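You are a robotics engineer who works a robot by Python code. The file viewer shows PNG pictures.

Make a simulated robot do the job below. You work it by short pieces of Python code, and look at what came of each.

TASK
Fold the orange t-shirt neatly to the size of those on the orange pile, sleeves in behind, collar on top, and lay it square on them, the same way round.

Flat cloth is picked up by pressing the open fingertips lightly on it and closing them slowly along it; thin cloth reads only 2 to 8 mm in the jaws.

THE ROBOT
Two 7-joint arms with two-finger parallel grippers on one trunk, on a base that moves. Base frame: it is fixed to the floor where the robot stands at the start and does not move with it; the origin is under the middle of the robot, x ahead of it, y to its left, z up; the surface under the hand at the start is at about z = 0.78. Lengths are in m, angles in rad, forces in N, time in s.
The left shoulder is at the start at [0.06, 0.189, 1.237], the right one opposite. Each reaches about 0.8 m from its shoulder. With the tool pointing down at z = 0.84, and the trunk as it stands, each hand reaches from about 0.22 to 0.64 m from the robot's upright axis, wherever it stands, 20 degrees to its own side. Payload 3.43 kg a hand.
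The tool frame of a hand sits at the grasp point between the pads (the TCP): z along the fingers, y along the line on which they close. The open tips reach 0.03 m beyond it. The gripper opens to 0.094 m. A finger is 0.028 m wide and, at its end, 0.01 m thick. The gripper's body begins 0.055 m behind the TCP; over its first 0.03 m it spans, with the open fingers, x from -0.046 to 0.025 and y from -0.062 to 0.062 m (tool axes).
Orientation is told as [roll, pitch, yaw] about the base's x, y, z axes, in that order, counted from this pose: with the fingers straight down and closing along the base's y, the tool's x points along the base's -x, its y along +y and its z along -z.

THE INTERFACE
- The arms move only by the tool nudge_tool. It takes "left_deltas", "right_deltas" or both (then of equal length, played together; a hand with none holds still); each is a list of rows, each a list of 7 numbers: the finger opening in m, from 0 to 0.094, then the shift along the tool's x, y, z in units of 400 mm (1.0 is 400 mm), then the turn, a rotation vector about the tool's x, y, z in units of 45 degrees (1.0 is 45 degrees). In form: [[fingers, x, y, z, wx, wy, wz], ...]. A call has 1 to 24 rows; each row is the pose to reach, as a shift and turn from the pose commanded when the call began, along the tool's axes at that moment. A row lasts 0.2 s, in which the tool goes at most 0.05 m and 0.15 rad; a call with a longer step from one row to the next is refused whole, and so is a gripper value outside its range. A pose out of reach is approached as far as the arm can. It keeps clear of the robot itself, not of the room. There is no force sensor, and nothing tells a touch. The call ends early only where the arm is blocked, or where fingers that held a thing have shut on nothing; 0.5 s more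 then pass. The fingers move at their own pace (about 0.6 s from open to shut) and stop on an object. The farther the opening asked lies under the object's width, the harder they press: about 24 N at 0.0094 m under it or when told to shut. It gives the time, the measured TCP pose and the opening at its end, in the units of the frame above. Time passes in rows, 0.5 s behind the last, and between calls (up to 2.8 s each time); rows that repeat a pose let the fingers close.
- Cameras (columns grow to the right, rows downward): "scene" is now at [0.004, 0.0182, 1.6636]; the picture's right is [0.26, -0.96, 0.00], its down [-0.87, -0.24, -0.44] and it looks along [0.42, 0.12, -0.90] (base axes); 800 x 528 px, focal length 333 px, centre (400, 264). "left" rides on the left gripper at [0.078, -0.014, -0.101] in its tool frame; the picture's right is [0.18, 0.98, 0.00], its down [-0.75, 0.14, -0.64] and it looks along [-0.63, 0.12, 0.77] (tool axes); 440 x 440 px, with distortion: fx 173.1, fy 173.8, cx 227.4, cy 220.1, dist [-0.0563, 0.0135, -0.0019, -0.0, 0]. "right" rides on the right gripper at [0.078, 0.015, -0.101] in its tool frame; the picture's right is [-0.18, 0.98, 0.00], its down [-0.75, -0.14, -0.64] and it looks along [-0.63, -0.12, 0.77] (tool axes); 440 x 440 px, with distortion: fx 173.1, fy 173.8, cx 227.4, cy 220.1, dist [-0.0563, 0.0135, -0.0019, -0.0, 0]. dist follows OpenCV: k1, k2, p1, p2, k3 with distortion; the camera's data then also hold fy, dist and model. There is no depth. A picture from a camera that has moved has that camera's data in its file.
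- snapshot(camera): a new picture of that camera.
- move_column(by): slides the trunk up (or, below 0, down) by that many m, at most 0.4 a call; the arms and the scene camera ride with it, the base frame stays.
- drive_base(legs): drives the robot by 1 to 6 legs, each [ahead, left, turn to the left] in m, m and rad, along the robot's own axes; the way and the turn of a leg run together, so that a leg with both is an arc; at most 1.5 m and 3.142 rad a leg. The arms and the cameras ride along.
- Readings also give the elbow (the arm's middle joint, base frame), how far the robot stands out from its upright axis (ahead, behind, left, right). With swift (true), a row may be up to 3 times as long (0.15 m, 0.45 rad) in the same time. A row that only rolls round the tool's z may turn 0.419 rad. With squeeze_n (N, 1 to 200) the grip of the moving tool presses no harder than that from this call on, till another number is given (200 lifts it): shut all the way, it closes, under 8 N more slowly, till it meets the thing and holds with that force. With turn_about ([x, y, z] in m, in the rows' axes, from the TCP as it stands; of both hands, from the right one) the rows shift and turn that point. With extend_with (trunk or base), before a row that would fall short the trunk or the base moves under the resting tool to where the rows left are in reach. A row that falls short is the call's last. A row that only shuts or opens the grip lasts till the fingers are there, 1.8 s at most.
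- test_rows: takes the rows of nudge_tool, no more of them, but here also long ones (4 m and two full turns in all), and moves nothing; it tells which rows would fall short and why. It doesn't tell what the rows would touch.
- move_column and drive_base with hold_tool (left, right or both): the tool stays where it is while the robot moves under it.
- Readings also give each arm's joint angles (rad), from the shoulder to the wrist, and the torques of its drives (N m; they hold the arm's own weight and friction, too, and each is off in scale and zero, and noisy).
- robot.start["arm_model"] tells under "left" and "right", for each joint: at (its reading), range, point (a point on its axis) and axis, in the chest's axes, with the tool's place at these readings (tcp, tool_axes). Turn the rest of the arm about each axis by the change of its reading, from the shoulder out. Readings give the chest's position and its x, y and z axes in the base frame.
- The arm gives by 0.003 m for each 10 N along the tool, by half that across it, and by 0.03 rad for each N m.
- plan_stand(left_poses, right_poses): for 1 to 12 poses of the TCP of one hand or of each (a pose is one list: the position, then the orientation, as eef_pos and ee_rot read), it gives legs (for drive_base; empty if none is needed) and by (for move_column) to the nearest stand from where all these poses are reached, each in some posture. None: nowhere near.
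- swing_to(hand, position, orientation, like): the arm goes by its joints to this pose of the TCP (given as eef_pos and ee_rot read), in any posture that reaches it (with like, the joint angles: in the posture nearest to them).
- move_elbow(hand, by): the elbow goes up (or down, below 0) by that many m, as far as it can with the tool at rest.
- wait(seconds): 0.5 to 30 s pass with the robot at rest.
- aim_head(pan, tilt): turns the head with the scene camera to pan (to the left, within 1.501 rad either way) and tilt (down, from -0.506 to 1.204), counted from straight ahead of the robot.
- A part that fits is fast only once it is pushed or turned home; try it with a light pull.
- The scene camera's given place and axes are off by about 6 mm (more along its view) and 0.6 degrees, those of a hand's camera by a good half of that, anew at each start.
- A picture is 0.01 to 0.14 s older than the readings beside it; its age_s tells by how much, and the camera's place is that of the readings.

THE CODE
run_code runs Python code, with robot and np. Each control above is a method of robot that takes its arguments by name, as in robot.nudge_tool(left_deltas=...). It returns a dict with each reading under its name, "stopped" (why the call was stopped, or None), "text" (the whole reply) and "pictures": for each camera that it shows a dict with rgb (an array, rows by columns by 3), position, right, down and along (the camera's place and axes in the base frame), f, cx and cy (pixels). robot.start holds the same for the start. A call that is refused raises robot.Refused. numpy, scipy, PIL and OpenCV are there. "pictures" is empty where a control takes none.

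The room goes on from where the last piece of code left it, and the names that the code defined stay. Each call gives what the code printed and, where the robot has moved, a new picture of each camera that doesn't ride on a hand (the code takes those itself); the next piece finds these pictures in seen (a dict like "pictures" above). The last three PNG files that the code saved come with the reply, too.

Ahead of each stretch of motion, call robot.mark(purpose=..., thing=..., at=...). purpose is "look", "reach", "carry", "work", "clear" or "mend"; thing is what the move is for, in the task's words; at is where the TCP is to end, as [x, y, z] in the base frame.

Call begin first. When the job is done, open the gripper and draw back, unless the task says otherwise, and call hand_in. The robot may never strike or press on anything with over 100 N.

Request:
begin()

```text
The code runs in /workdir/runs/start0.
time_s: 0.0
left_eef_pos: [0.3301, 0.2919, 1.0511]
left_ee_rot: [-0.003, 0.005, -0.009]
left_gripper_width: 0.094
left_joint angles: [0.365, 0.098, 0.632, 1.993, 0.002, 0.422, -0.375]
left_joint torques: [-0.21, -7.18, -7.34, -2.63, 0.01, 0.09, 0.03]
left_elbow: [0.1982, 0.2411, 1.49]
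right_eef_pos: [0.3456, -0.0426, 1.088]
right_ee_rot: [-0.005, 0.009, 0.0]
right_gripper_width: 0.094
right_joint angles: [-0.473, 0.244, 0.316, 2.039, 0.0, 0.552, 0.473]
right_joint torques: [0.63, -9.19, -7.31, -2.97, 0.09, 0.03, -0.05]
right_elbow: [0.1959, -0.1191, 1.5072]
trunk travel left (down, up): [-0.809, 0.181]
robot x, y, heading: [-0.0031, 0.0001, 0.0]
stands out: [0.4, 0.23, 0.36, 0.28]
chest position: [0.0013, 0.0009, 1.2371]
chest axes: [[1.0, 0.0, -0.0011], [0.0, 1.0, -0.0007], [0.0011, 0.0007, 1.0]]
head pan, tilt: [0.267, 1.117]
at 0 s; pictures: scene
```

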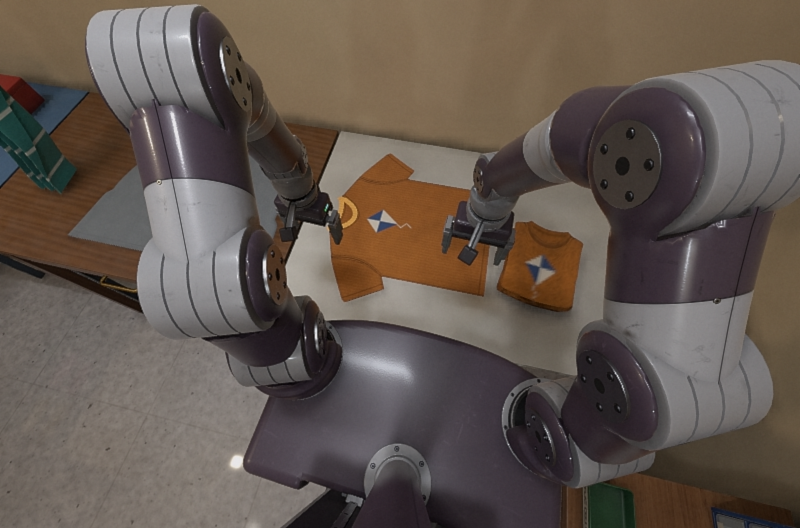

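```python
from PIL import Image
import cv2, json
print(robot.start.keys())
print({k:v for k,v in robot.start.items() if k not in('pictures',)})
pics={}
for c in ['scene','left','right']:
    r=robot.snapshot(camera=c)
    p=r['pictures'][c]; pics[c]=p
    print(c,{k:v for k,v in p.items() if k!='rgb'})
    im=Image.fromarray(p['rgb'])
    if c=='scene':
        im.crop((280,100,640,360)).resize((1440,1040),Image.LANCZOS).save('s0.png')
    else:
        im.resize((880,880),Image.LANCZOS).save(c+'0.png')
```

```text
dict_keys(['stopped', 'text', 'time_s', 'left_eef_pos', 'left_ee_rot', 'left_gripper_width', 'left_joint angles', 'left_joint torques', 'left_elbow', 'right_eef_pos', 'right_ee_rot', 'right_gripper_width', 'right_joint angles', 'right_joint torques', 'right_elbow', 'trunk travel left (down, up)', 'robot x, y, heading', 'stands out', 'chest position', 'chest axes', 'head pan, tilt', 'pictures', 'arm_model'])
{'stopped': None, 'text': 'time_s: 0.0\nleft_eef_pos: [0.3301, 0.2919, 1.0511]\nleft_ee_rot: [-0.003, 0.005, -0.009]\nleft_gripper_width: 0.094\nleft_joint angles: [0.365, 0.098, 0.632, 1.993, 0.002, 0.422, -0.375]\nleft_joint torques: [-0.21, -7.18, -7.34, -2.63, 0.01, 0.09, 0.03]\nleft_elbow: [0.1982, 0.2411, 1.49]\nright_eef_pos: [0.3456, -0.0426, 1.088]\nright_ee_rot: [-0.005, 0.009, 0.0]\nright_gripper_width: 0.094\nright_joint angles: [-0.473, 0.244, 0.316, 2.039, 0.0, 0.552, 0.473]\nright_joint torques: [0.63, -9.19, -7.31, -2.97, 0.09, 0.03, -0.05]\nright_elbow: [0.1959, -0.1191, 1.5072]\ntrunk travel left (down, up): [-0.809, 0.181]\nrobot x, y, heading: [-0.0031, 0.0001, 0.0]\nstands out: [0.4, 0.23, 0.36, 0.28]\nchest position: [0.0013, 0.0009, 1.2371]\nchest axes: [[1.0, 0.0, -0.0011], [0.0, 1.0, -0.0007], [0.0011, 0.0007, 1.0]]\nhead pan, tilt: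 [0.267, 1.117]', 'time_s': 0.0, 'left_eef_pos': [0.3301, 0.2919, 1.0511], 'left_ee_rot': [-0.003, 0.005, -0.009], 'left_gripper_width': 0.094, 'left_joint angles': [0.365, 0.098, 0.632, 1.993, 0.002, 0.422, -0.375], 'left_joint torques': [-0.21, -7.18, -7.34, -2.63, 0.01, 0.09, 0.03], 'left_elbow': [0.1982, 0.2411, 1.49], 'right_eef_pos': [0.3456, -0.0426, 1.088], 'right_ee_rot': [-0.005, 0.009, 0.0], 'right_gripper_width': 0.094, 'right_joint angles': [-0.473, 0.244, 0.316, 2.039, 0.0, 0.552, 0.473], 'right_joint torques': [0.63, -9.19, -7.31, -2.97, 0.09, 0.03, -0.05], 'right_elbow': [0.1959, -0.1191, 1.5072], 'trunk travel left (down, up)': [-0.809, 0.181], 'robot x, y, heading': [-0.0031, 0.0001, 0.0], 'stands out': [0.4, 0.23, 0.36, 0.28], 'chest position': [0.0013, 0.0009, 1.2371], 'chest axes': [[1.0, 0.0, -0.0011], [0.0, 1.0, -0.0007], [0.0011, 0.0007, 1.0]], 'head pan, tilt': [0.267, 1.117], 'arm_model': {'left': {'at': [0.36442, 0.09844, 0.63198, 1.99386, 0.00227, 0.42289, -0.37542], 'range': [[-2.25147, 2.25147], [-0.31416, 2.70526], [-0.45379, 1.65806], [0.03491, 2.56563], [-2.86234, 2.86234], [-2.00713, 0.95993], [-3.00197, 3.00197]], 'point': [[0.0588, 0.188, -0.0994], [0.0587, 0.188, 0.0006], [0.0731, 0.1934, 0.1586], [0.1961, 0.2403, 0.2539], [0.2585, 0.2641, 0.1889], [0.3284, 0.2908, 0.0209], [0.3281, 0.2907, -0.0491]], 'axis': [[-0.0011, -0.0007, 1.0], [-0.3565, 0.9343, 0.0003], [-0.3565, 0.9343, 0.0003], [-0.3565, 0.9343, 0.0003], [-0.3797, -0.1451, 0.9137], [-0.3585, 0.9335, -0.0007], [0.0037, 0.0021, 1.0]], 'slides': [False, False, False, False, False, False, False], 'tcp': [0.3276, 0.2904, -0.1841], 'tool_axes': [[-1.0, 0.0089, 0.0037], [0.0089, 1.0, -0.0022], [-0.0037, -0.0021, -1.0]]}, 'right': {'at': [-0.47316, 0.2447, 0.31608, 2.03854, -0.00087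, 0.55187, 0.47386], 'range': [[-2.25147, 2.25147], [-0.31416, 2.70526], [-0.45379, 1.65806], [0.03491, 2.56563], [-2.86234, 2.86234], [-2.00713, 0.95993], [-3.00197, 3.00197]], 'point': [[0.0588, -0.1896, -0.0997], [0.0587, -0.1897, 0.0003], [0.0928, -0.1723, 0.1544], [0.1939, -0.1205, 0.2706], [0.2602, -0.0866, 0.2144], [0.3449, -0.0432, 0.057], [0.3444, -0.0435, -0.013]], 'axis': [[0.0011, 0.0007, -1.0], [-0.4557, 0.8902, 0.0001], [-0.4557, 0.8902, 0.0001], [-0.4557, 0.8902, 0.0001], [0.4604, 0.2358, -0.8558], [-0.4563, 0.8898, -0.0003], [-0.0071, -0.004, -1.0]], 'slides': [False, False, False, False, False, False, False], 'tcp': [0.3434, -0.044, -0.148], 'tool_axes': [[-1.0, 0.0, 0.0071], [0.0, 1.0, -0.004], [-0.0071, -0.004, -1.0]]}}}
scene {'position': array([0.004 , 0.0182, 1.6636]), 'right': array([ 2.644e-01, -9.644e-01,  4.000e-04]), 'down': array([-0.867 , -0.2378, -0.4378]), 'along': array([ 0.4223,  0.1154, -0.8991]), 'f': 333.2, 'cx': 400.0, 'cy': 264.0, 'age_s': 0.033}
left {'position': array([0.2521, 0.2776, 1.153 ]), 'right': array([-0.1743,  0.9847, -0.0033]), 'down': array([0.7586, 0.1363, 0.6372]), 'along': array([ 0.6278,  0.1085, -0.7708]), 'f': 173.1, 'cx': 227.4, 'cy': 220.1, 'fy': 173.8, 'dist': array([-0.0563,  0.0135, -0.0019, -0.    ,  0.    ]), 'model': 'radial', 'age_s': 0.051}
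right {'position': array([ 0.2679, -0.0267,  1.1899]), 'right': array([ 0.1853,  0.9827, -0.0074]), 'down': array([ 0.7591, -0.1384,  0.6361]), 'along': array([ 0.6241, -0.1234, -0.7716]), 'f': 173.1, 'cx': 227.4, 'cy': 220.1, 'fy': 173.8, 'dist': array([-0.0563,  0.0135, -0.0019, -0.    ,  0.    ]), 'model': 'radial', 'age_s': 0.05}
at 0 s; pictures: s0.png, left0.png, right0.png
```

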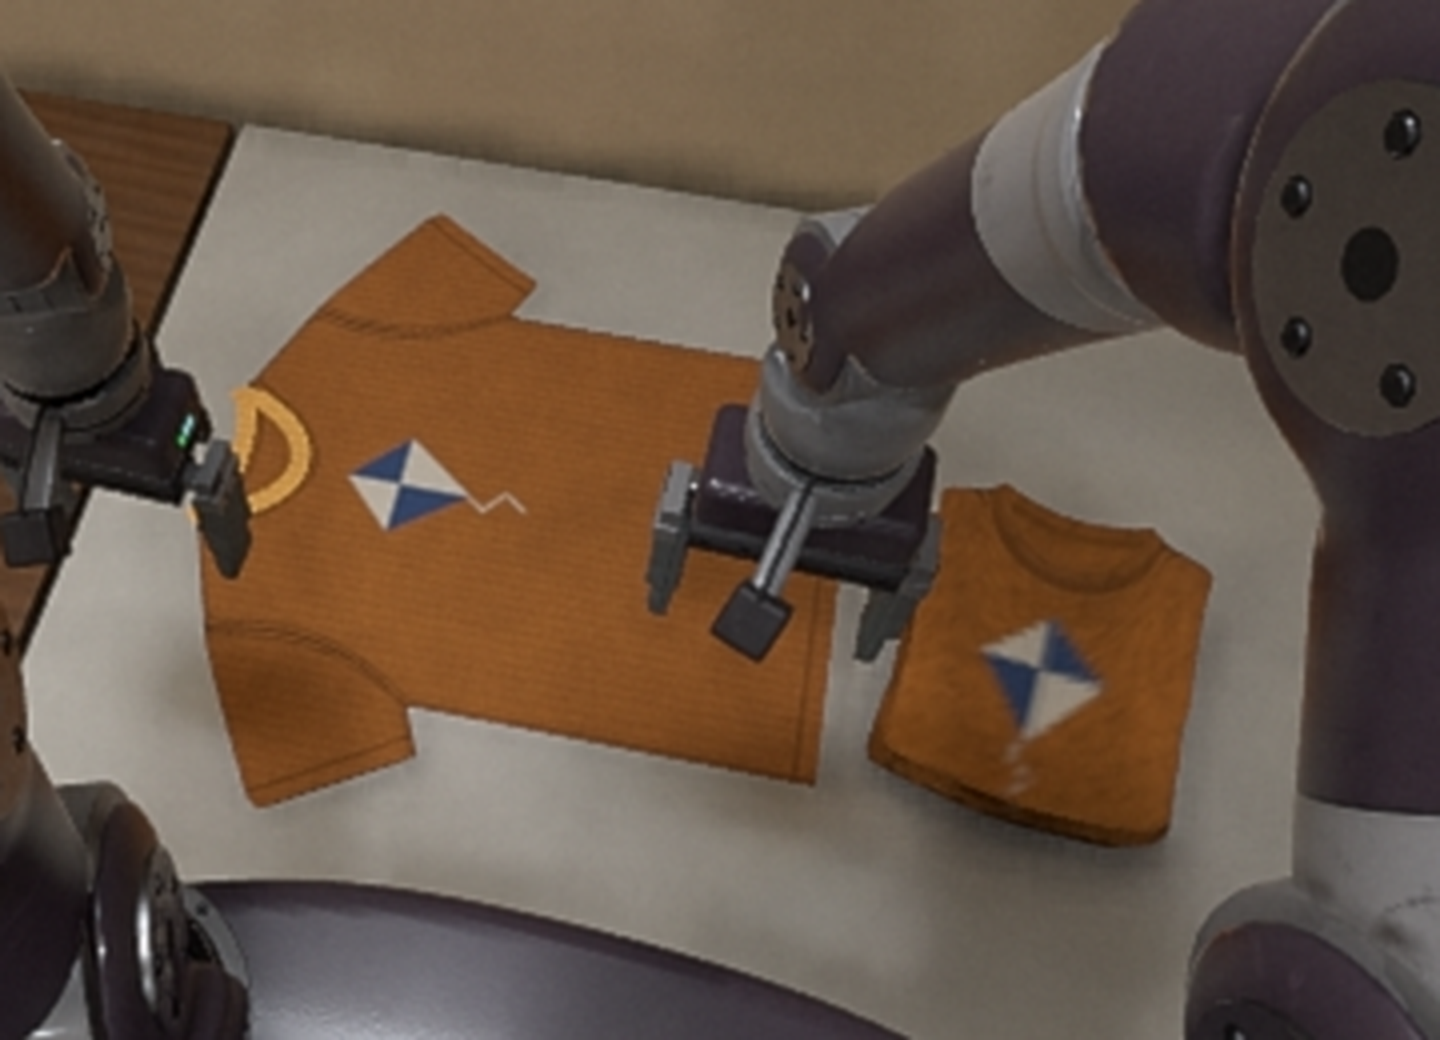

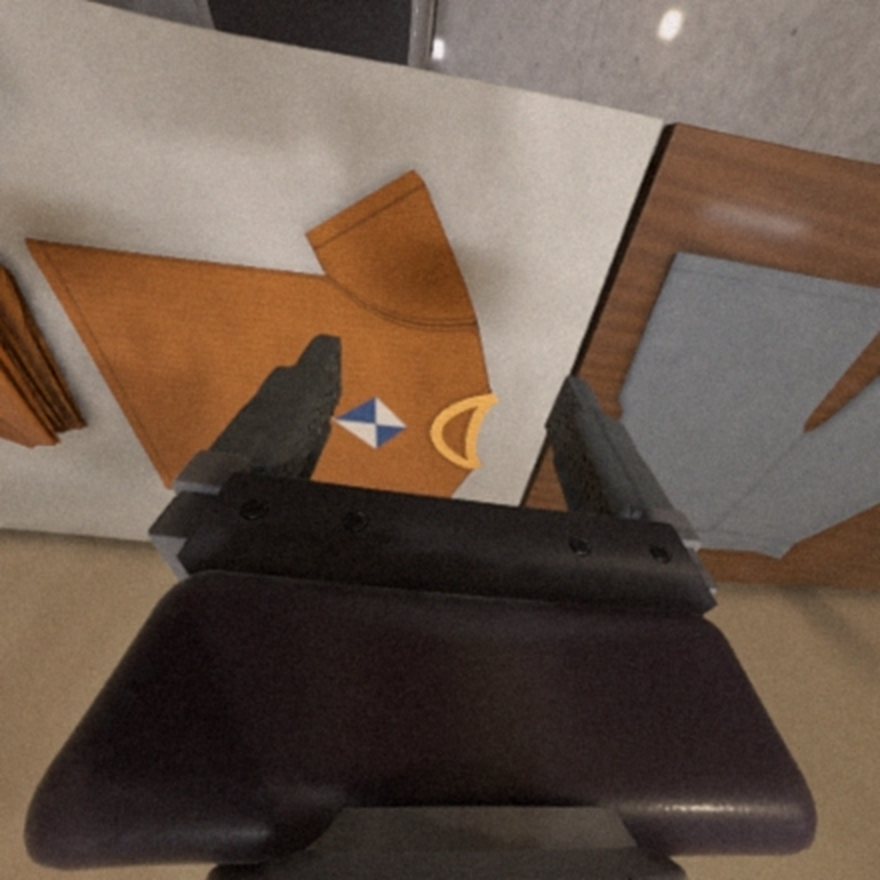

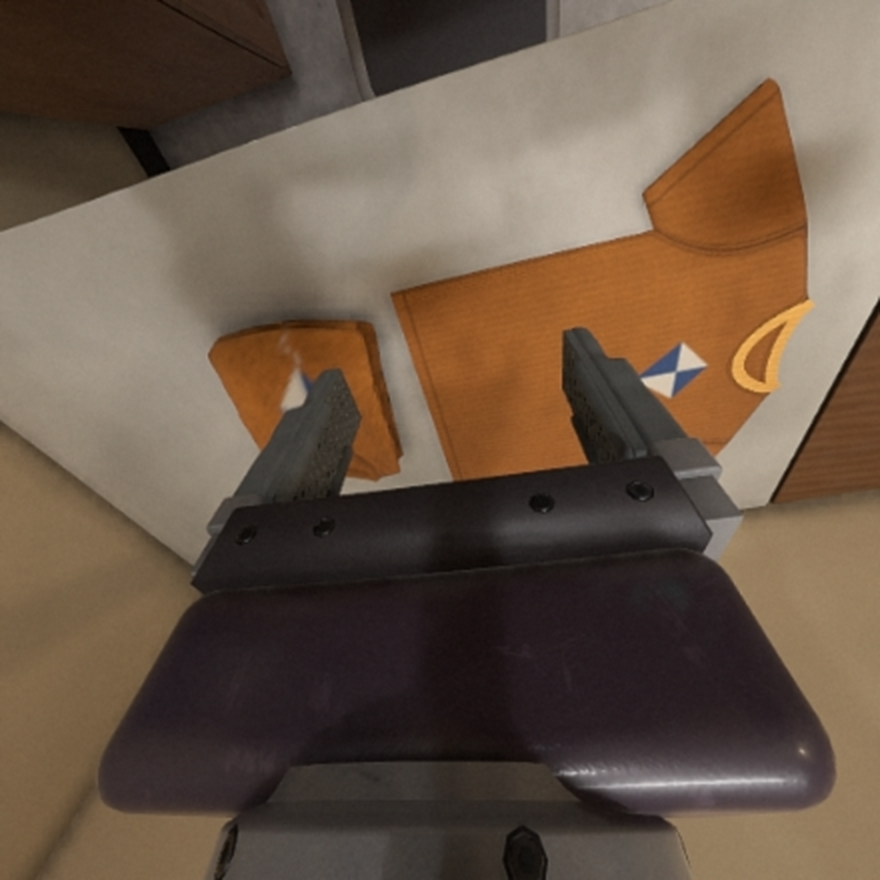

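```python
from PIL import ImageDraw
def proj(p,P):
    P=np.asarray(P,float); d=P-p['position']
    x=d@p['right']; y=d@p['down']; z=d@p['along']
    x=x/z; y=y/z
    if 'dist' in p:
        k1,k2,p1,p2,k3=p['dist']; r2=x*x+y*y
        g=1+k1*r2+k2*r2*r2+k3*r2**3
        x,y=x*g+2*p1*x*y+p2*(r2+2*x*x), y*g+p1*(r2+2*y*y)+2*p2*x*y
    u=p['cx']+p['f']*x; v=p['cy']+p.get('fy',p['f'])*y
    u=np.where(z>0.01,u,-1e4)
    return np.stack([u,v],-1)
def ray(p,u,v):
    if 'dist' in p:
        K=np.array([[p['f'],0,p['cx']],[0,p['fy'],p['cy']],[0,0,1]])
        x,y=cv2.undistortPoints(np.array([[[u,v]]],float),K,np.array(p['dist'],float))[0,0]
    else:
        x=(u-p['cx'])/p['f']; y=(v-p['cy'])/p['f']
    d=p['along']+x*p['right']+y*p['down']
    return d/np.linalg.norm(d)
def hit(p,u,v,z):
    d=ray(p,u,v); t=(z-p['position'][2])/d[2]
    return p['position']+t*d
def tri(obs):
    A=np.zeros((3,3));b=np.zeros(3)
    for p,u,v in obs:
        d=ray(p,u,v);M=np.eye(3)-np.outer(d,d);A+=M;b+=M@p['position']
    X=np.linalg.solve(A,b)
    return X,[np.round(proj(p,X)-[u,v],1) for p,u,v in obs]
def ortho(p,z,name=None,xr=(0.1,0.8),yr=(-0.45,0.5),s=1400,grid=True):
    xs=np.arange(xr[1],xr[0],-1/s); ys=np.arange(yr[1],yr[0],-1/s)
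    X,Y=np.meshgrid(xs,ys,indexing='ij')
    uv=proj(p,np.stack([X,Y,np.full_like(X,z)],-1)).astype(np.float32)
    im=cv2.remap(p['rgb'],uv[...,0],uv[...,1],cv2.INTER_CUBIC)
    I=Image.fromarray(im)
    if grid:
        d=ImageDraw.Draw(I,'RGBA')
        for x in np.arange(np.ceil(xr[0]*20)/20,xr[1],0.05):
            r=(xr[1]-x)*s; d.line([(0,r),(I.width,r)],fill=(0,255,255,70)); d.text((2,r),'%.2f'%x,fill=(255,255,0))
        for y in np.arange(np.ceil(yr[0]*20)/20,yr[1],0.05):
            c=(yr[1]-y)*s; d.line([(c,0),(c,I.height)],fill=(0,255,255,70)); d.text((c+2,2),'%.2f'%y,fill=(255,255,0))
    if name: I.save(name)
    return I
S=lambda u,v:(pics['scene'],280+u/4-0.375,100+v/4-0.375)
L=lambda u,v:(pics['left'],u/2-0.25,v/2-0.25)
R=lambda u,v:(pics['right'],u/2-0.25,v/2-0.25)
for n,o in dict(hemnear=[S(815,785),L(27,239),R(391,293)],slvA=[S(258,807),L(415,170),R(772,78)],slvB=[S(415,755),L(306,235),R(642,193)],pit=[S(408,707),L(326,275),R(654,231)],kite=[S(402,484),L(376,424),R(677,370)],kitetop=[S(348,478),L(406,428),R(707,365)],pilecorner=[S(1168,835),R(209,355)]).items():
    print(n,tri(o))
for c in pics: ortho(pics[c],0.78,'o_'+c+'.png')
```

```text
hemnear (array([ 0.37428185, -0.11991282,  0.79198622]), [array([-0.2,  1.8]), array([-1.4, -0.6]), array([1.4, 2.5])])
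slvA (array([0.26233669, 0.24531157, 0.78531827]), [array([1.5, 1. ]), array([ 1.1, -1.1]), array([1.8, 1.9])])
slvB (array([0.32687678, 0.14961925, 0.78766566]), [array([1.8, 1.3]), array([ 0.7, -1.5]), array([2.7, 2.3])])
pit (array([0.36179772, 0.166145  , 0.78574428]), [array([1.5, 1.2]), array([ 0.8, -0.7]), array([2.1, 1.5])])
kite (array([0.53826789, 0.22368484, 0.78665399]), [array([1.5, 2.2]), array([ 1.1, -0.7]), array([1.8, 2.7])])
kitetop (array([0.53703612, 0.26451298, 0.78498094]), [array([2.4, 1.4]), array([ 1.6, -1.2]), array([2.3, 2.1])])
pilecorner (array([ 0.38435396, -0.33784312,  0.8352049 ]), [array([-0.6,  0.9]), array([0. , 1.3])])
at 0 s; pictures: o_scene.png, o_left.png, o_right.png
```

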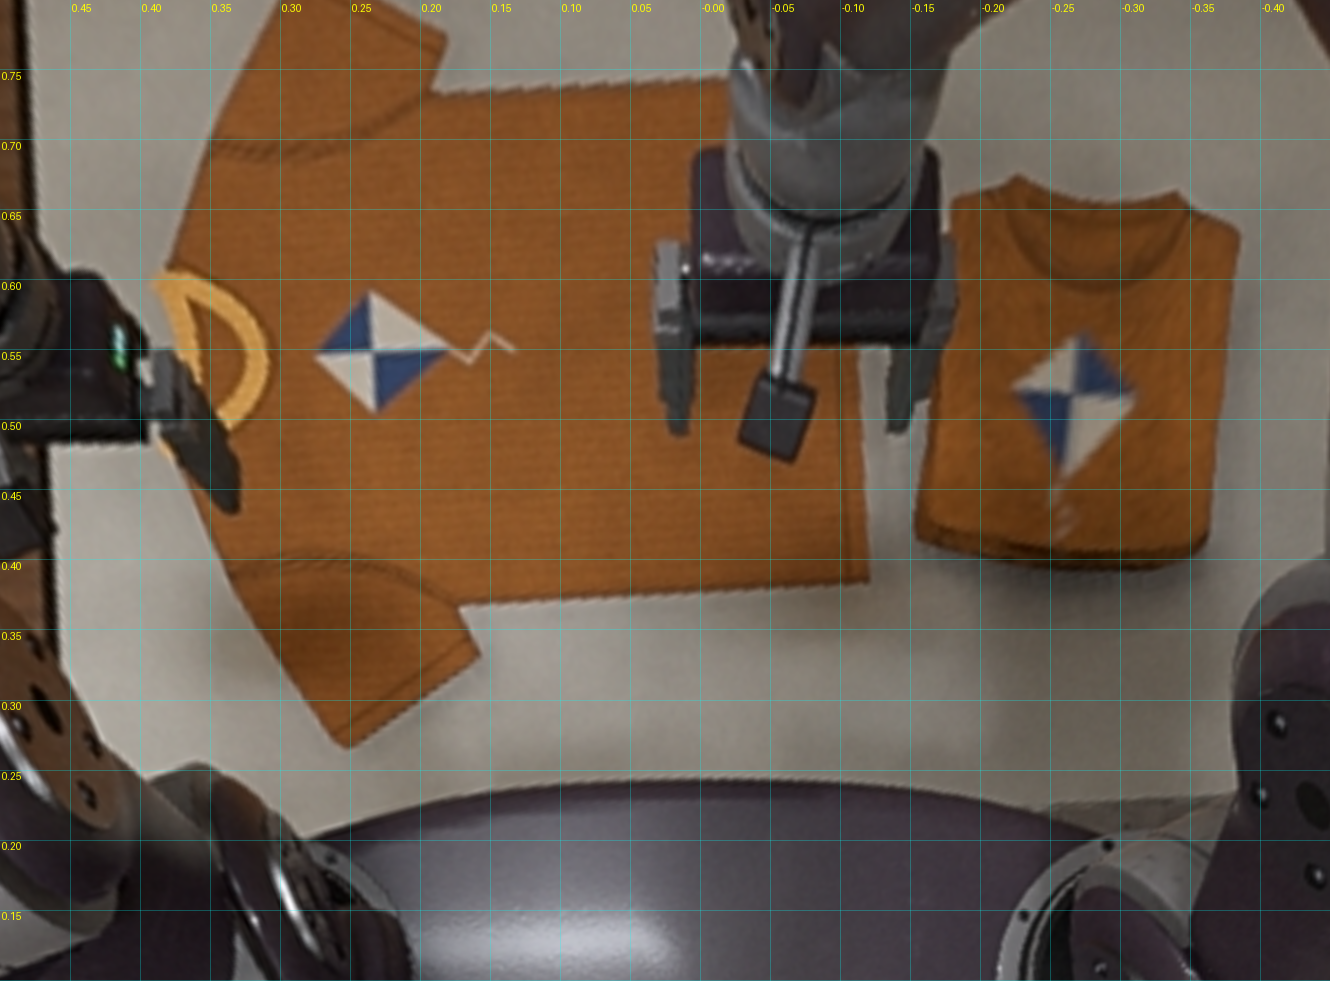

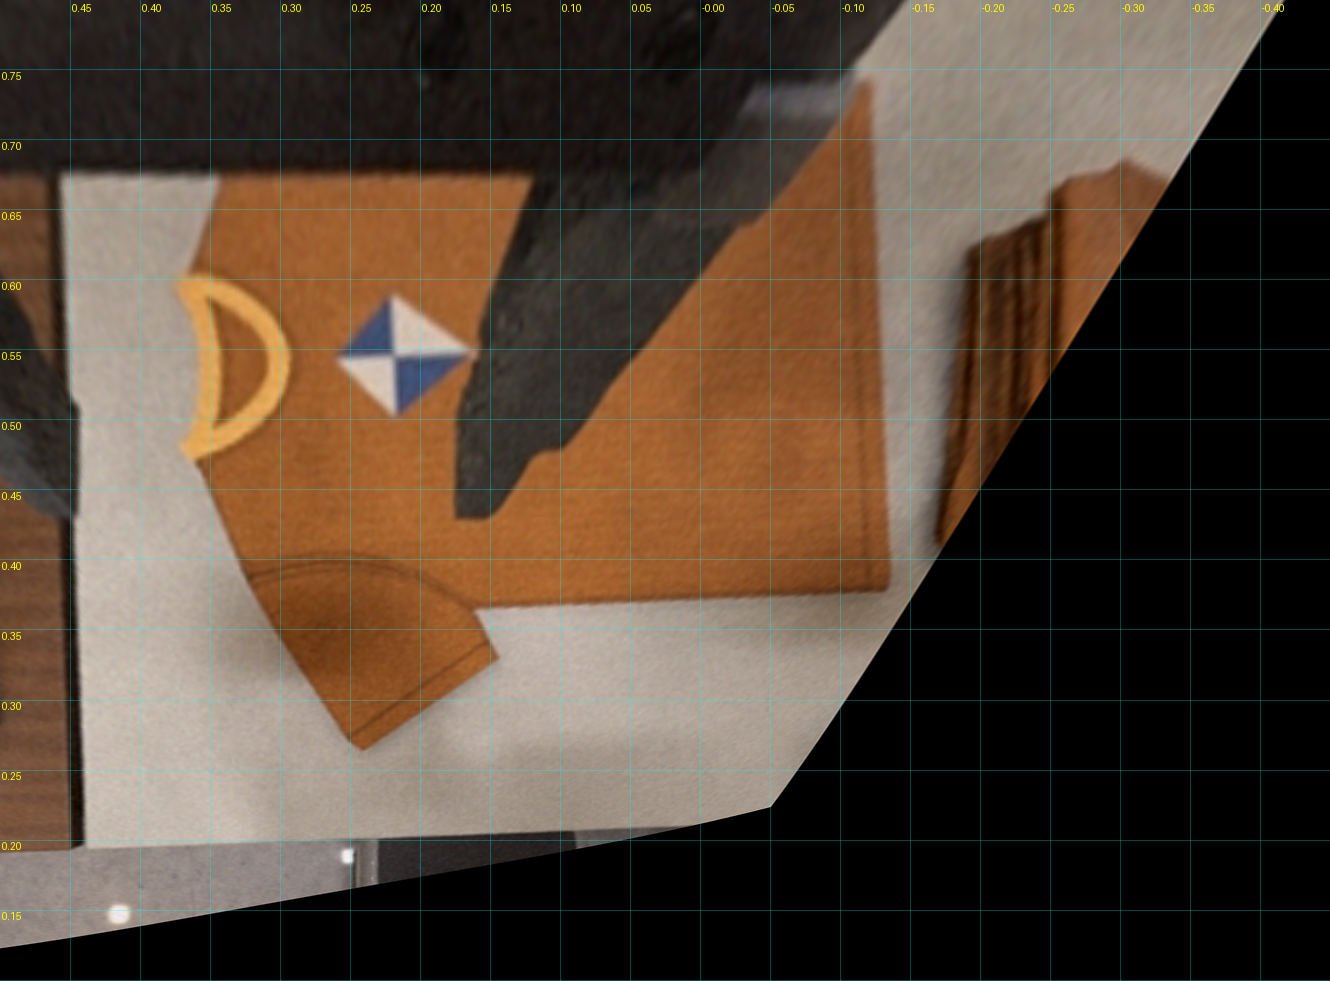

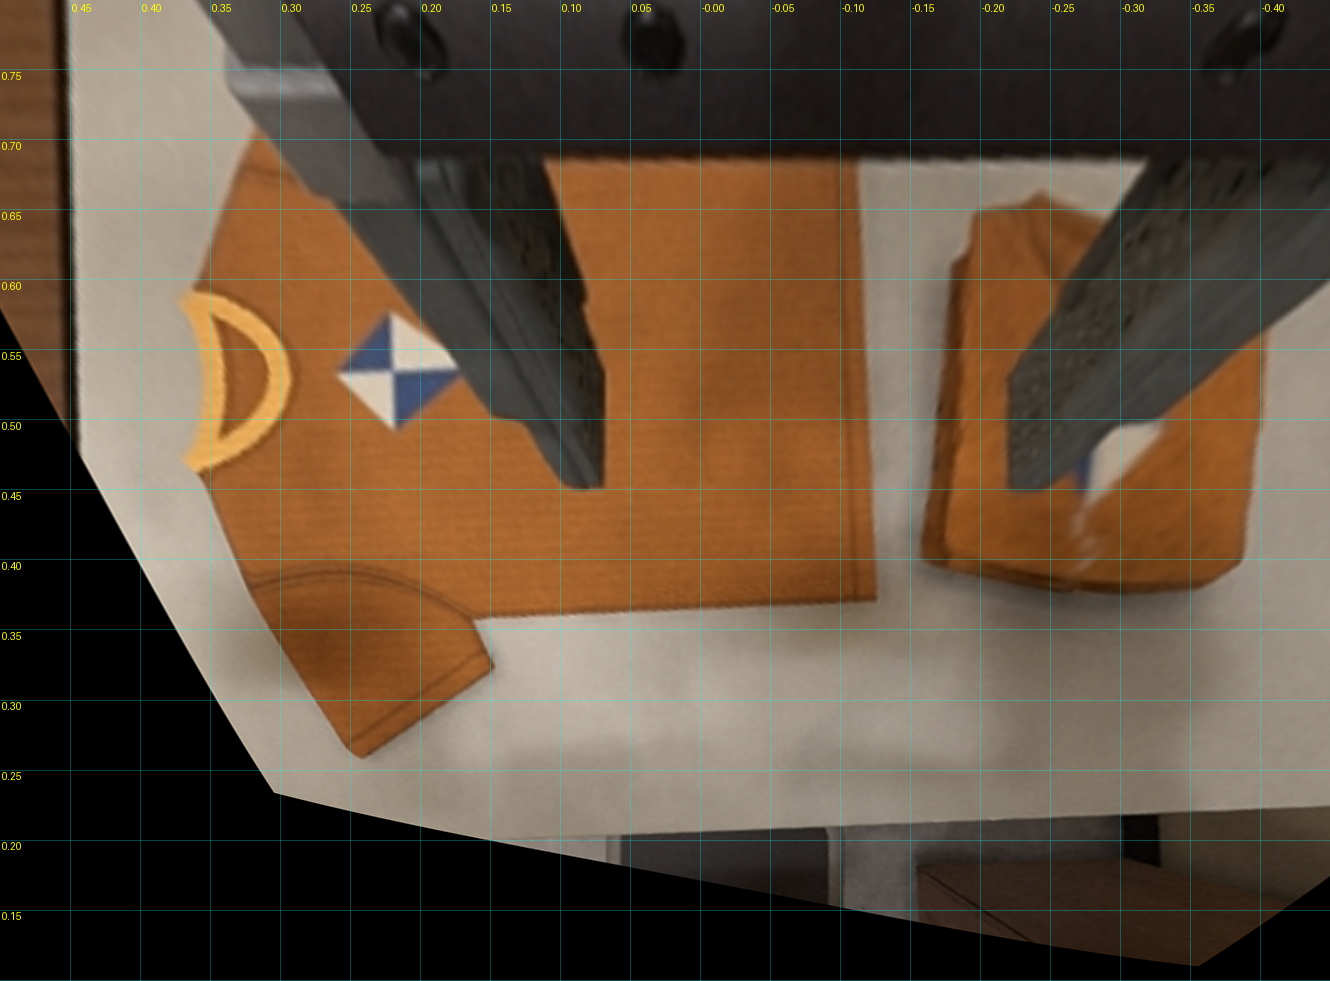

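```python
ortho(pics['scene'],0.783,'a.png',xr=(0.1,1.05),yr=(-0.75,0.7),s=1000)
Image.fromarray(pics['left']['rgb']).crop((0,110,110,250)).resize((880,1120),Image.LANCZOS).save('b.png')
Image.fromarray(pics['right']['rgb']).crop((90,140,230,260)).resize((1120,960),Image.LANCZOS).save('c.png')
for n,o in dict(pileTL=[S(945,492),R(399,473),L(56,443)],pileNeckL=[S(1003,484),R(378,479),L(33,447)],pilebaseTL=[R(401,456),L(84,427)],pilebaseNL=[R(372,323),L(5,266),S(868,752)]).items():
    print(n,tri(o))
```

```text
pileTL (array([ 0.60191262, -0.17042667,  0.84052461]), [array([0.7, 2.5]), array([1.4, 1.7]), array([0.4, 0.4])])
pileNeckL (array([ 0.61925056, -0.21016734,  0.83564165]), [array([-0. ,  3.6]), array([1. , 3.3]), array([1. , 0.1])])
pilebaseTL (array([ 0.6089664 , -0.17899921,  0.79254474]), [array([0.3, 1.1]), array([-0. , -1.3])])
pilebaseNL (array([ 0.40274653, -0.15030685,  0.79820054]), [array([1.6, 3.1]), array([-1.6, -0.1]), array([-0.4,  2.7])])
at 0 s; pictures: a.png, b.png, c.png
```

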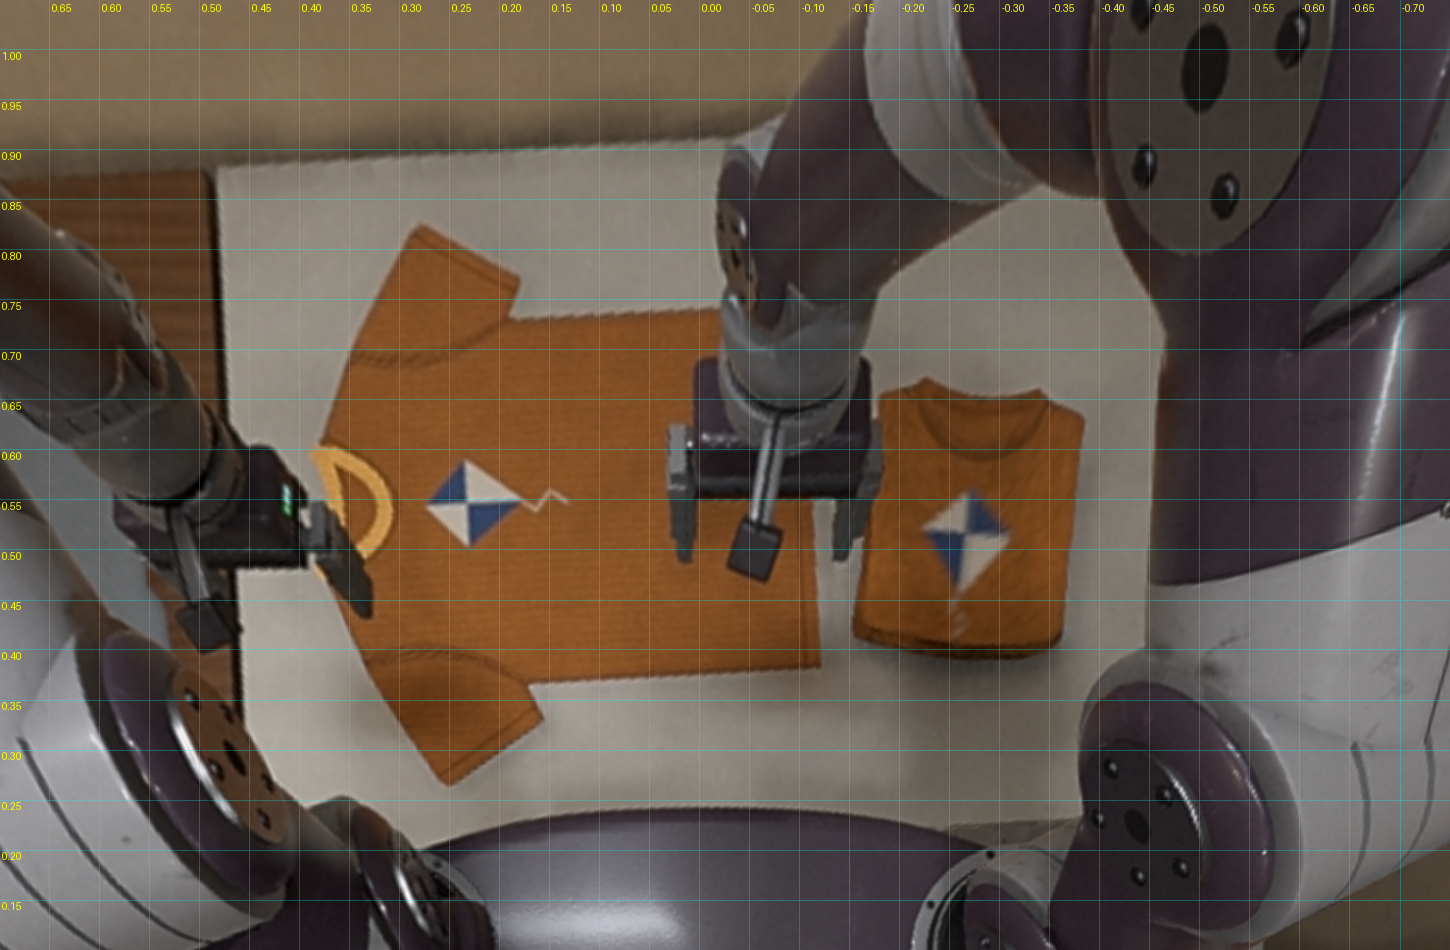

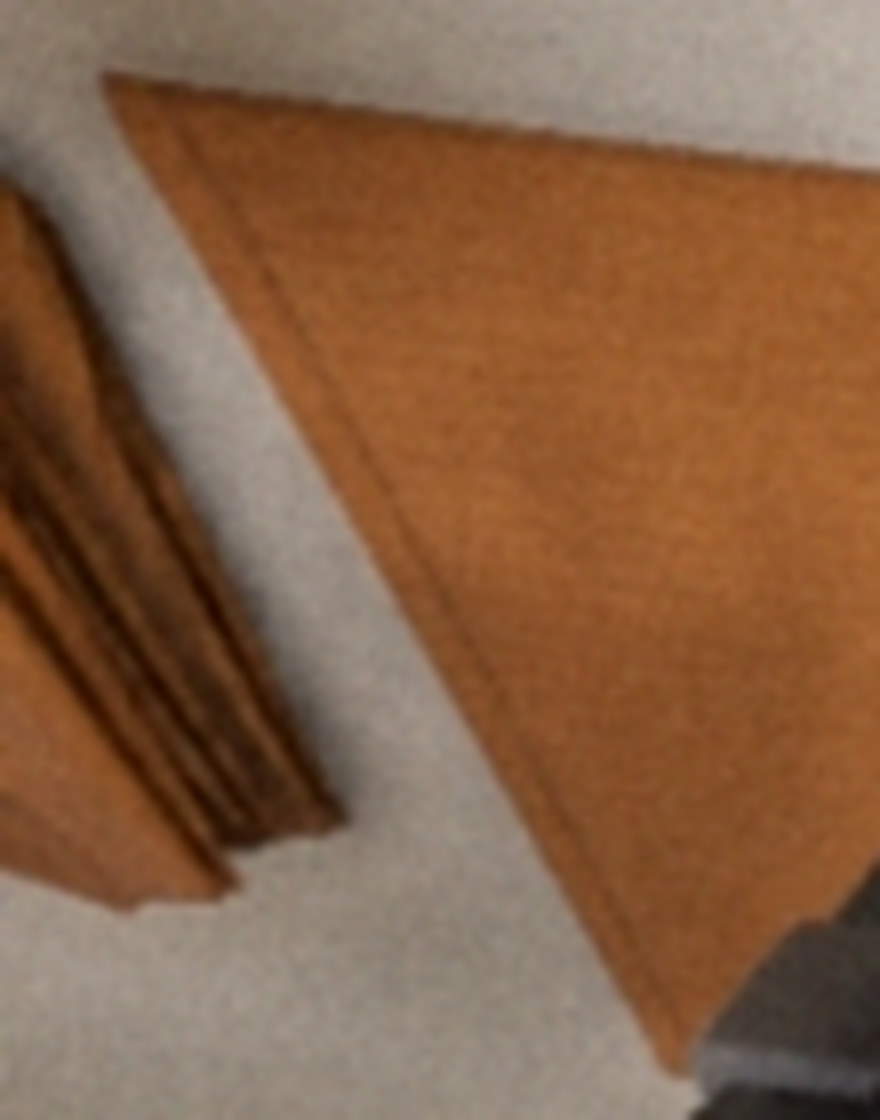

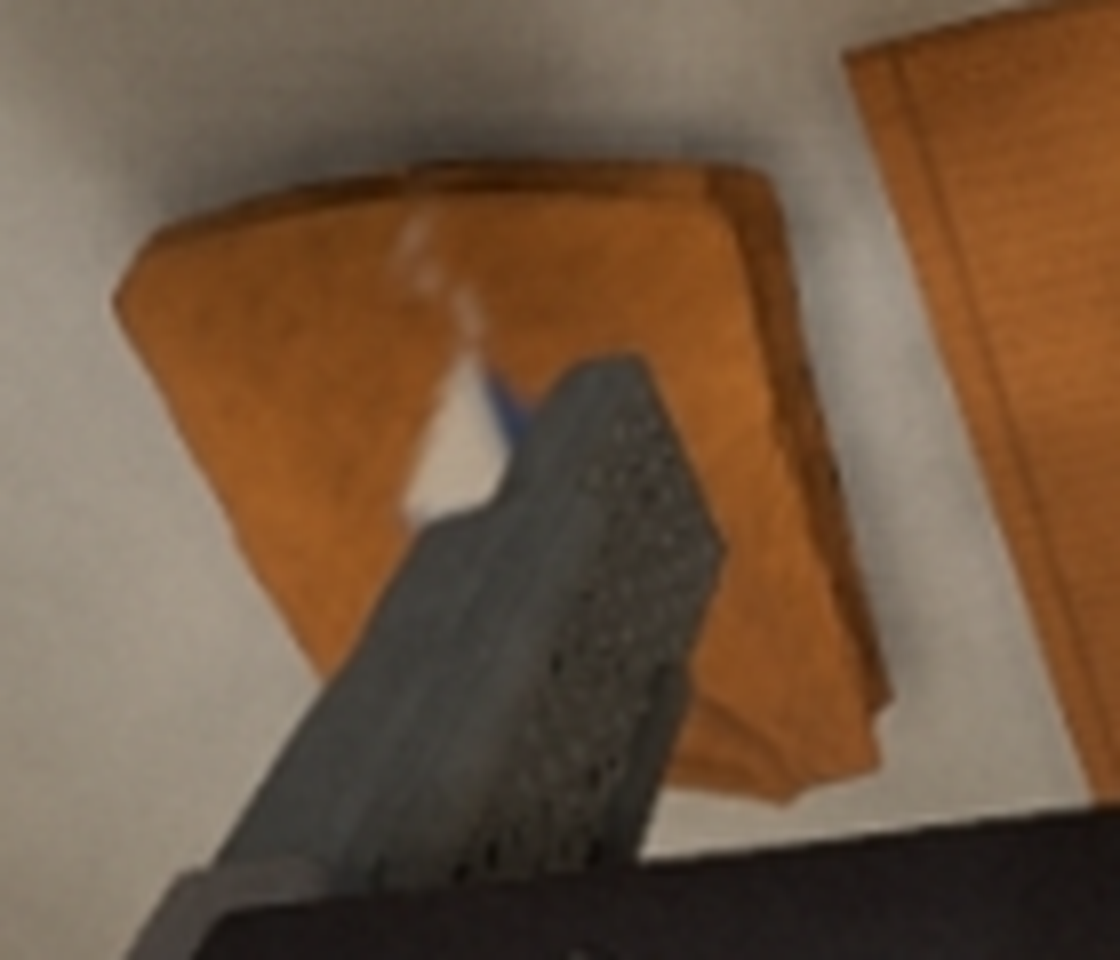

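```python
from scipy.spatial.transform import Rotation as Rot, Slerp
R0=np.diag([-1.,1,-1])
def Rof(rpy): return Rot.from_euler('xyz',rpy).as_matrix()@R0
def rpyof(Rm): return Rot.from_matrix(Rm@R0.T).as_euler('xyz')
def rv(v): return Rot.from_rotvec(v).as_matrix()
def Rz(a): return rv([0,0,a])
cmd={h:[np.array(robot.start[h+'_eef_pos']),Rof(robot.start[h+'_ee_rot']),0.094] for h in('left','right')}
def rows(h,poses):
    p0,Q0,_=cmd[h]; out=[]
    for p,Q,g in poses:
        out.append([float(g)]+list(map(float,Q0.T@(np.asarray(p)-p0)/0.4))+list(map(float,Rot.from_matrix(Q0.T@Q).as_rotvec()/(np.pi/4))))
    return out
def test(Lp=None,Rp=None):
    kw={}
    if Lp: kw['left_deltas']=rows('left',Lp)
    if Rp: kw['right_deltas']=rows('right',Rp)
    try: print(robot.test_rows(**kw)['text'])
    except robot.Refused as e: print('REFUSED',e)
ang=np.radians(2.3)
es=np.array([np.cos(ang),np.sin(ang),0]); el=np.array([-np.sin(ang),np.cos(ang),0]); ez=np.array([0,0,1.])
def Qh(h,tilt=0,a=ang):
    # tilt>0: fingers point away from the robot
    e=np.array([-np.sin(a),np.cos(a),0])
    return rv(-e*np.radians(tilt))@Rz(a+(-np.pi/2 if h=='left' else np.pi/2))@R0
print(Qh('left',30)[:,2])
def pair(x,ztip,tilt,g=0.05):
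    out=[]
    for h,y,dx in(('left',0.315,0),('right',-0.108,0.017)):
        Q=Qh(h,tilt); out.append((np.array([x+dx,y,ztip])-0.03*Q[:,2],Q,g))
    return out
seq=[pair(0.438,0.85,0),pair(0.438,0.78,0),pair(0.55,0.98,0),pair(0.55,0.96,30),pair(0.42,0.82,40),pair(0.36,0.795,40),pair(0.33,0.795,40),pair(0.33,0.86,30),pair(0.53,0.86,0),pair(0.53,0.78,0),pair(0.34,0.98,0),pair(0.34,0.98,-25),pair(0.45,0.85,-25),pair(0.52,0.795,-15),pair(0.52,0.795,-25),pair(0.52,0.795,-35)]
test([s[0] for s in seq],[s[1] for s in seq])
ortho(pics['scene'],0.838,'a.png',xr=(0.33,0.68),yr=(-0.42,-0.1),s=3000)
```

```text
[ 0.4995972  0.0200659 -0.8660254]
left hand would fall short: row 5, 6, 7, 8, 9, 13, 14, 15, 16 (row 5: joint 3, 7 at its end (1 is at the shoulder); short by 0.145 m and 0.157 rad; no clear posture reaches the last pose from here; it does with the base 0.2 m ahead and 0.0 to the left; it does with the tool turned by [0.017, -0.524, 0.0] rad about the base axes; with extend_with the robot looks for a place from which the rows are in reach)
right hand would fall short: row 9, 13, 14, 15, 16 (row 9: the arm can't take that pose from this posture; short by 0.076 m and 0.209 rad; no clear posture reaches the last pose from here; it does with the base 0.2 m ahead and 0.0 to the left; with extend_with the robot looks for a place from which the rows are in reach)
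at 0 s; pictures: scene, a.png
```

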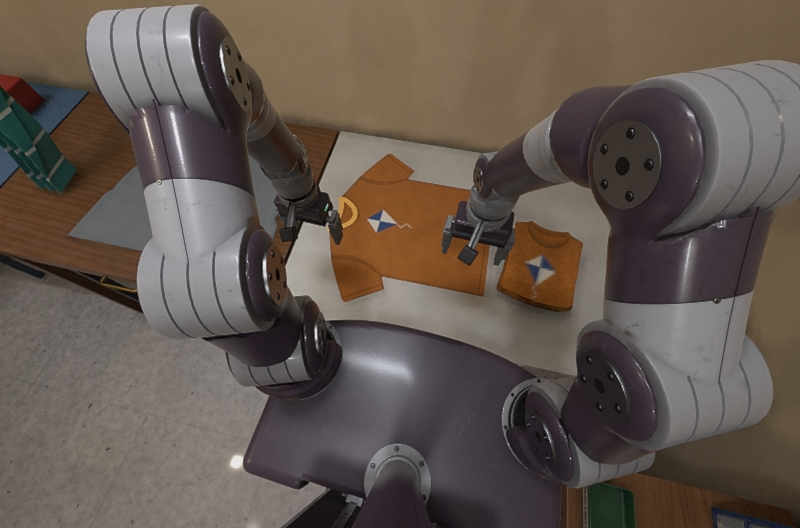

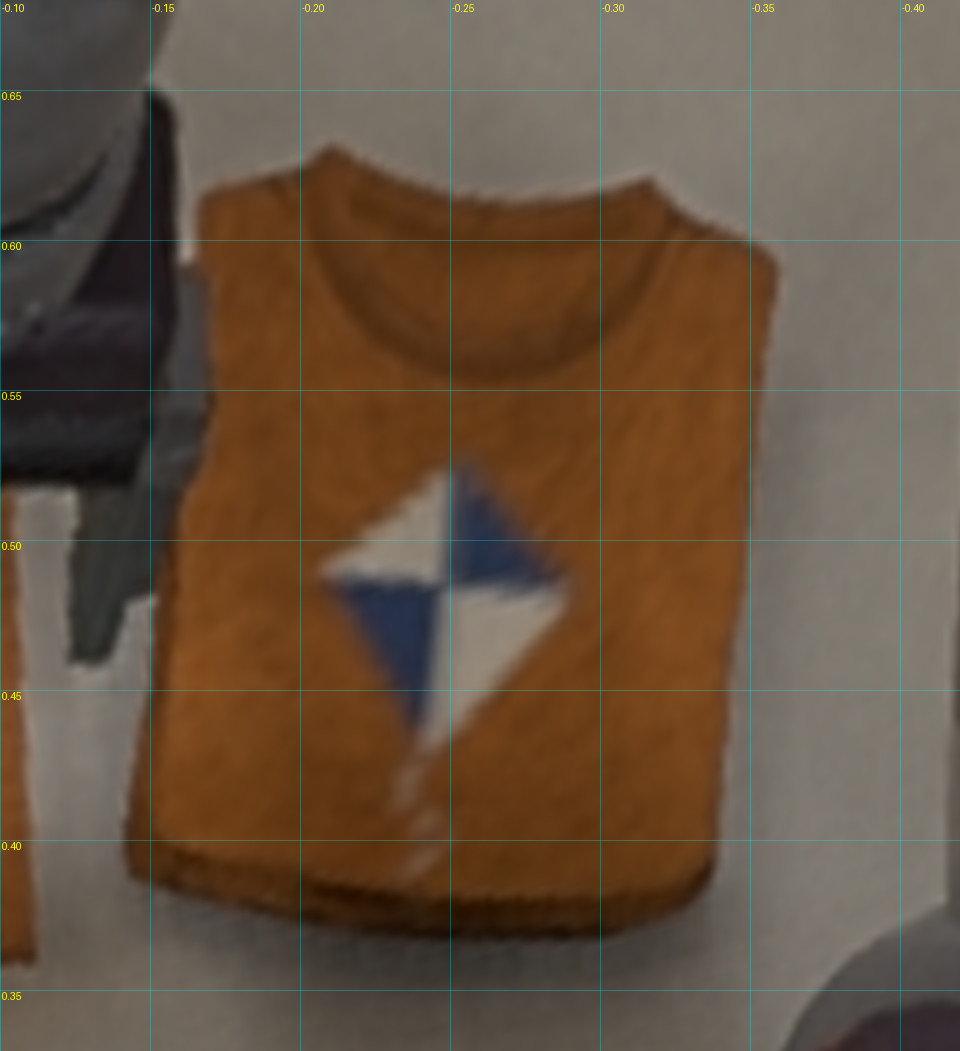

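```python
def t(seq): test([s[0] for s in seq],[s[1] for s in seq])
base=[pair(0.438,0.85,0),pair(0.438,0.78,0),pair(0.52,0.97,0)]
for tl in (0,10,20,30):
    print('tilt',tl); t(base+[pair(0.50,0.94,tl),pair(0.42,0.86,tl),pair(0.35,0.795,tl),pair(0.32,0.795,tl),pair(0.29,0.80,tl),pair(0.29,0.86,tl),pair(0.496,0.86,0),pair(0.496,0.78,0)])
for tl in (0,-10,-15,-20):
    print('far tilt',tl); t([pair(0.496,0.86,0),pair(0.496,0.78,0),pair(0.32,0.95,0),pair(0.33,0.94,tl),pair(0.42,0.85,tl),pair(0.475,0.80,tl),pair(0.49,0.80,tl),pair(0.51,0.80,tl)])
```

```text
tilt 0
every row is in reach
tilt 10
left hand would fall short: row 7, 8, 9 (row 7: joint 3, 7 at its end (1 is at the shoulder); short by 0.021 m and 0.0 rad; another posture of the arm reaches the last pose; with extend_with the robot looks for a place from which the rows are in reach)
right hand would fall short: row 7, 10 (row 7: joint 3 at its end (1 is at the shoulder); short by 0.016 m and 0.0 rad; another posture of the arm reaches the last pose; with extend_with the robot looks for a place from which the rows are in reach)
tilt 20
left hand would fall short: row 6, 7, 8, 9, 10 (row 6: joint 3, 7 at its end (1 is at the shoulder); short by 0.095 m and 0.0 rad; another posture of the arm reaches the last pose; with extend_with the robot looks for a place from which the rows are in reach)
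right hand would fall short: row 10 (row 10: the arm can't take that pose from this posture; short by 0.075 m and 0.122 rad; another posture of the arm reaches the last pose; with extend_with the robot looks for a place from which the rows are in reach)
tilt 30
left hand would fall short: row 5, 6, 7, 8, 9, 10 (row 5: joint 3, 7 at its end (1 is at the shoulder); short by 0.095 m and 0.0 rad; another posture of the arm reaches the last pose; with extend_with the robot looks for a place from which the rows are in reach)
right hand would fall short: row 9, 10 (row 9: the arm would meet the robot's body; short by 0.034 m and 0.0 rad; another posture of the arm reaches the last pose; with extend_with the robot looks for a place from which the rows are in reach)
far tilt 0
every row is in reach
far tilt -10
every row is in reach
far tilt -15
left hand would fall short: row 8 (row 8: joint 6 at its end (1 is at the shoulder); short by 0.004 m and 0.0 rad; no clear posture reaches the last pose from here; it does with the base 0.1 m ahead and 0.0 to the left; it does with the tool turned by [0.192, -0.175, -0.052] rad about the base axes; with extend_with the robot looks for a place from which the rows are in reach)
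right hand would fall short: row 8 (row 8: joint 6 at its end (1 is at the shoulder); short by 0.012 m and 0.0 rad; no clear posture reaches the last pose from here; it does with the base 0.1 m ahead and 0.0 to the left; it does with the tool turned by [0.017, -0.262, 0.0] rad about the base axes; with extend_with the robot looks for a place from which the rows are in reach)
far tilt -20
left hand would fall short: row 6, 7, 8 (row 6: joint 6 at its end (1 is at the shoulder); short by 0.006 m and 0.0 rad; no clear posture reaches the last pose from here; it does with the base 0.1 m ahead and 0.0 to the left; it does with the tool turned by [0.175, -0.175, -0.07] rad about the base axes; with extend_with the robot looks for a place from which the rows are in reach)
right hand would fall short: row 6, 7, 8 (row 6: joint 6 at its end (1 is at the shoulder); short by 0.017 m and 0.0 rad; no clear posture reaches the last pose from here; it does with the base 0.1 m ahead and 0.0 to the left; it does with the tool turned by [0.017, -0.262, 0.0] rad about the base axes; with extend_with the robot looks for a place from which the rows are in reach)
at 0 s; pictures: scene
```

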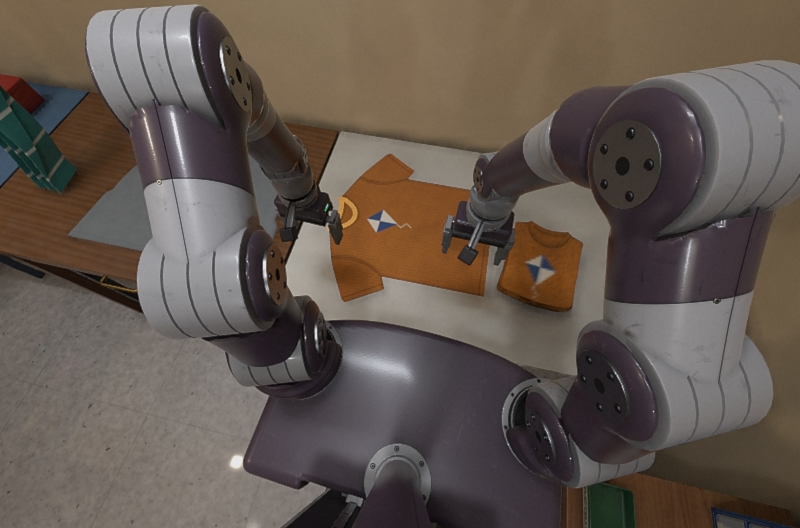

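```python
def lerp(a,b,n,ease=True):
    out=[]; s=Slerp([0,1],Rot.from_matrix([a[1],b[1]]))
    for i in range(1,n+1):
        u=i/n
        if ease: u=0.5*u+0.5*(3*u*u-2*u**3)
        u=min(1,u)
        out.append((np.asarray(a[0])*(1-u)+np.asarray(b[0])*u,s(u).as_matrix(),a[2]*(1-u)+b[2]*u))
    return out
last={}
def show(r):
    print('t',r['time_s'],'stopped',r['stopped'])
    for h in('left','right'):
        p=np.array(r[h+'_eef_pos']); Q=Rof(r[h+'_ee_rot'])
        print(h,p,'err',np.round(p-cmd[h][0],4),'rot',r[h+'_ee_rot'],'roterr',np.round(Rot.from_matrix(Q@cmd[h][1].T).as_rotvec(),3),'w',r[h+'_gripper_width'])
        print('   q',r[h+'_joint angles'],'tau',r[h+'_joint torques'])
    print('chest',r['chest position'])
def go(Lp=None,Rp=None,**kw):
    global last
    if Lp: kw['left_deltas']=rows('left',Lp)
    if Rp: kw['right_deltas']=rows('right',Rp)
    r=robot.nudge_tool(**kw); last=r
    if Lp: cmd['left']=[np.array(Lp[-1][0]),Lp[-1][1],Lp[-1][2]]
    if Rp: cmd['right']=[np.array(Rp[-1][0]),Rp[-1][1],Rp[-1][2]]
    show(r)
    if r['stopped']: print(r['text'])
    return r
hist=[dict(pics)]
def snap(save=True):
    global pics
    pics={c:robot.snapshot(camera=c)['pictures'][c] for c in('scene','left','right')}
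    hist.append(pics)
    if save:
        for c in('left','right'): Image.fromarray(pics[c]['rgb']).resize((880,880),Image.LANCZOS).save(c+'.png')
    print('hist',len(hist)-1)
def scrop(box=(280,100,640,360),k=4,name='s.png'):
    Image.fromarray(pics['scene']['rgb']).crop(box).resize(((box[2]-box[0])*k,(box[3]-box[1])*k),Image.LANCZOS).save(name)
A=pair(0.438,0.85,0,0.056)
robot.mark(purpose='reach',thing='orange t-shirt, near fold line at shoulder and hem',at=[0.438,0.315,0.81])
Lp=lerp(cmd['left'],A[0],14); Rp=lerp(cmd['right'],A[1],14)
go(Lp,Rp)
snap(); scrop()
```

```text
t 4.2 stopped None
left [0.4367 0.3145 0.8807] err [-0.0013 -0.0005  0.0007] rot [0.004, 0.0, -1.529] roterr [ 0.    -0.004  0.002] w 0.055
   q [0.321, 0.806, 0.634, 1.384, 0.0, 0.312, -1.85] tau [-0.75, -12.18, -8.26, -2.26, -0.01, 0.12, 0.05]
right [ 0.4542 -0.1079  0.8812] err [-0.0008  0.0001  0.0012] rot [0.004, 0.002, 1.611] roterr [-0.002  0.004  0.   ] w 0.055
   q [-0.202, 0.925, 0.41, 1.513, -0.003, 0.295, -1.405] tau [0.43, -14.23, -8.13, -2.54, 0.07, 0.07, 0.04]
chest [0.0026, 0.0009, 1.237]
hist 1
at 4 s; pictures: scene, left.png, right.png, s.png
```

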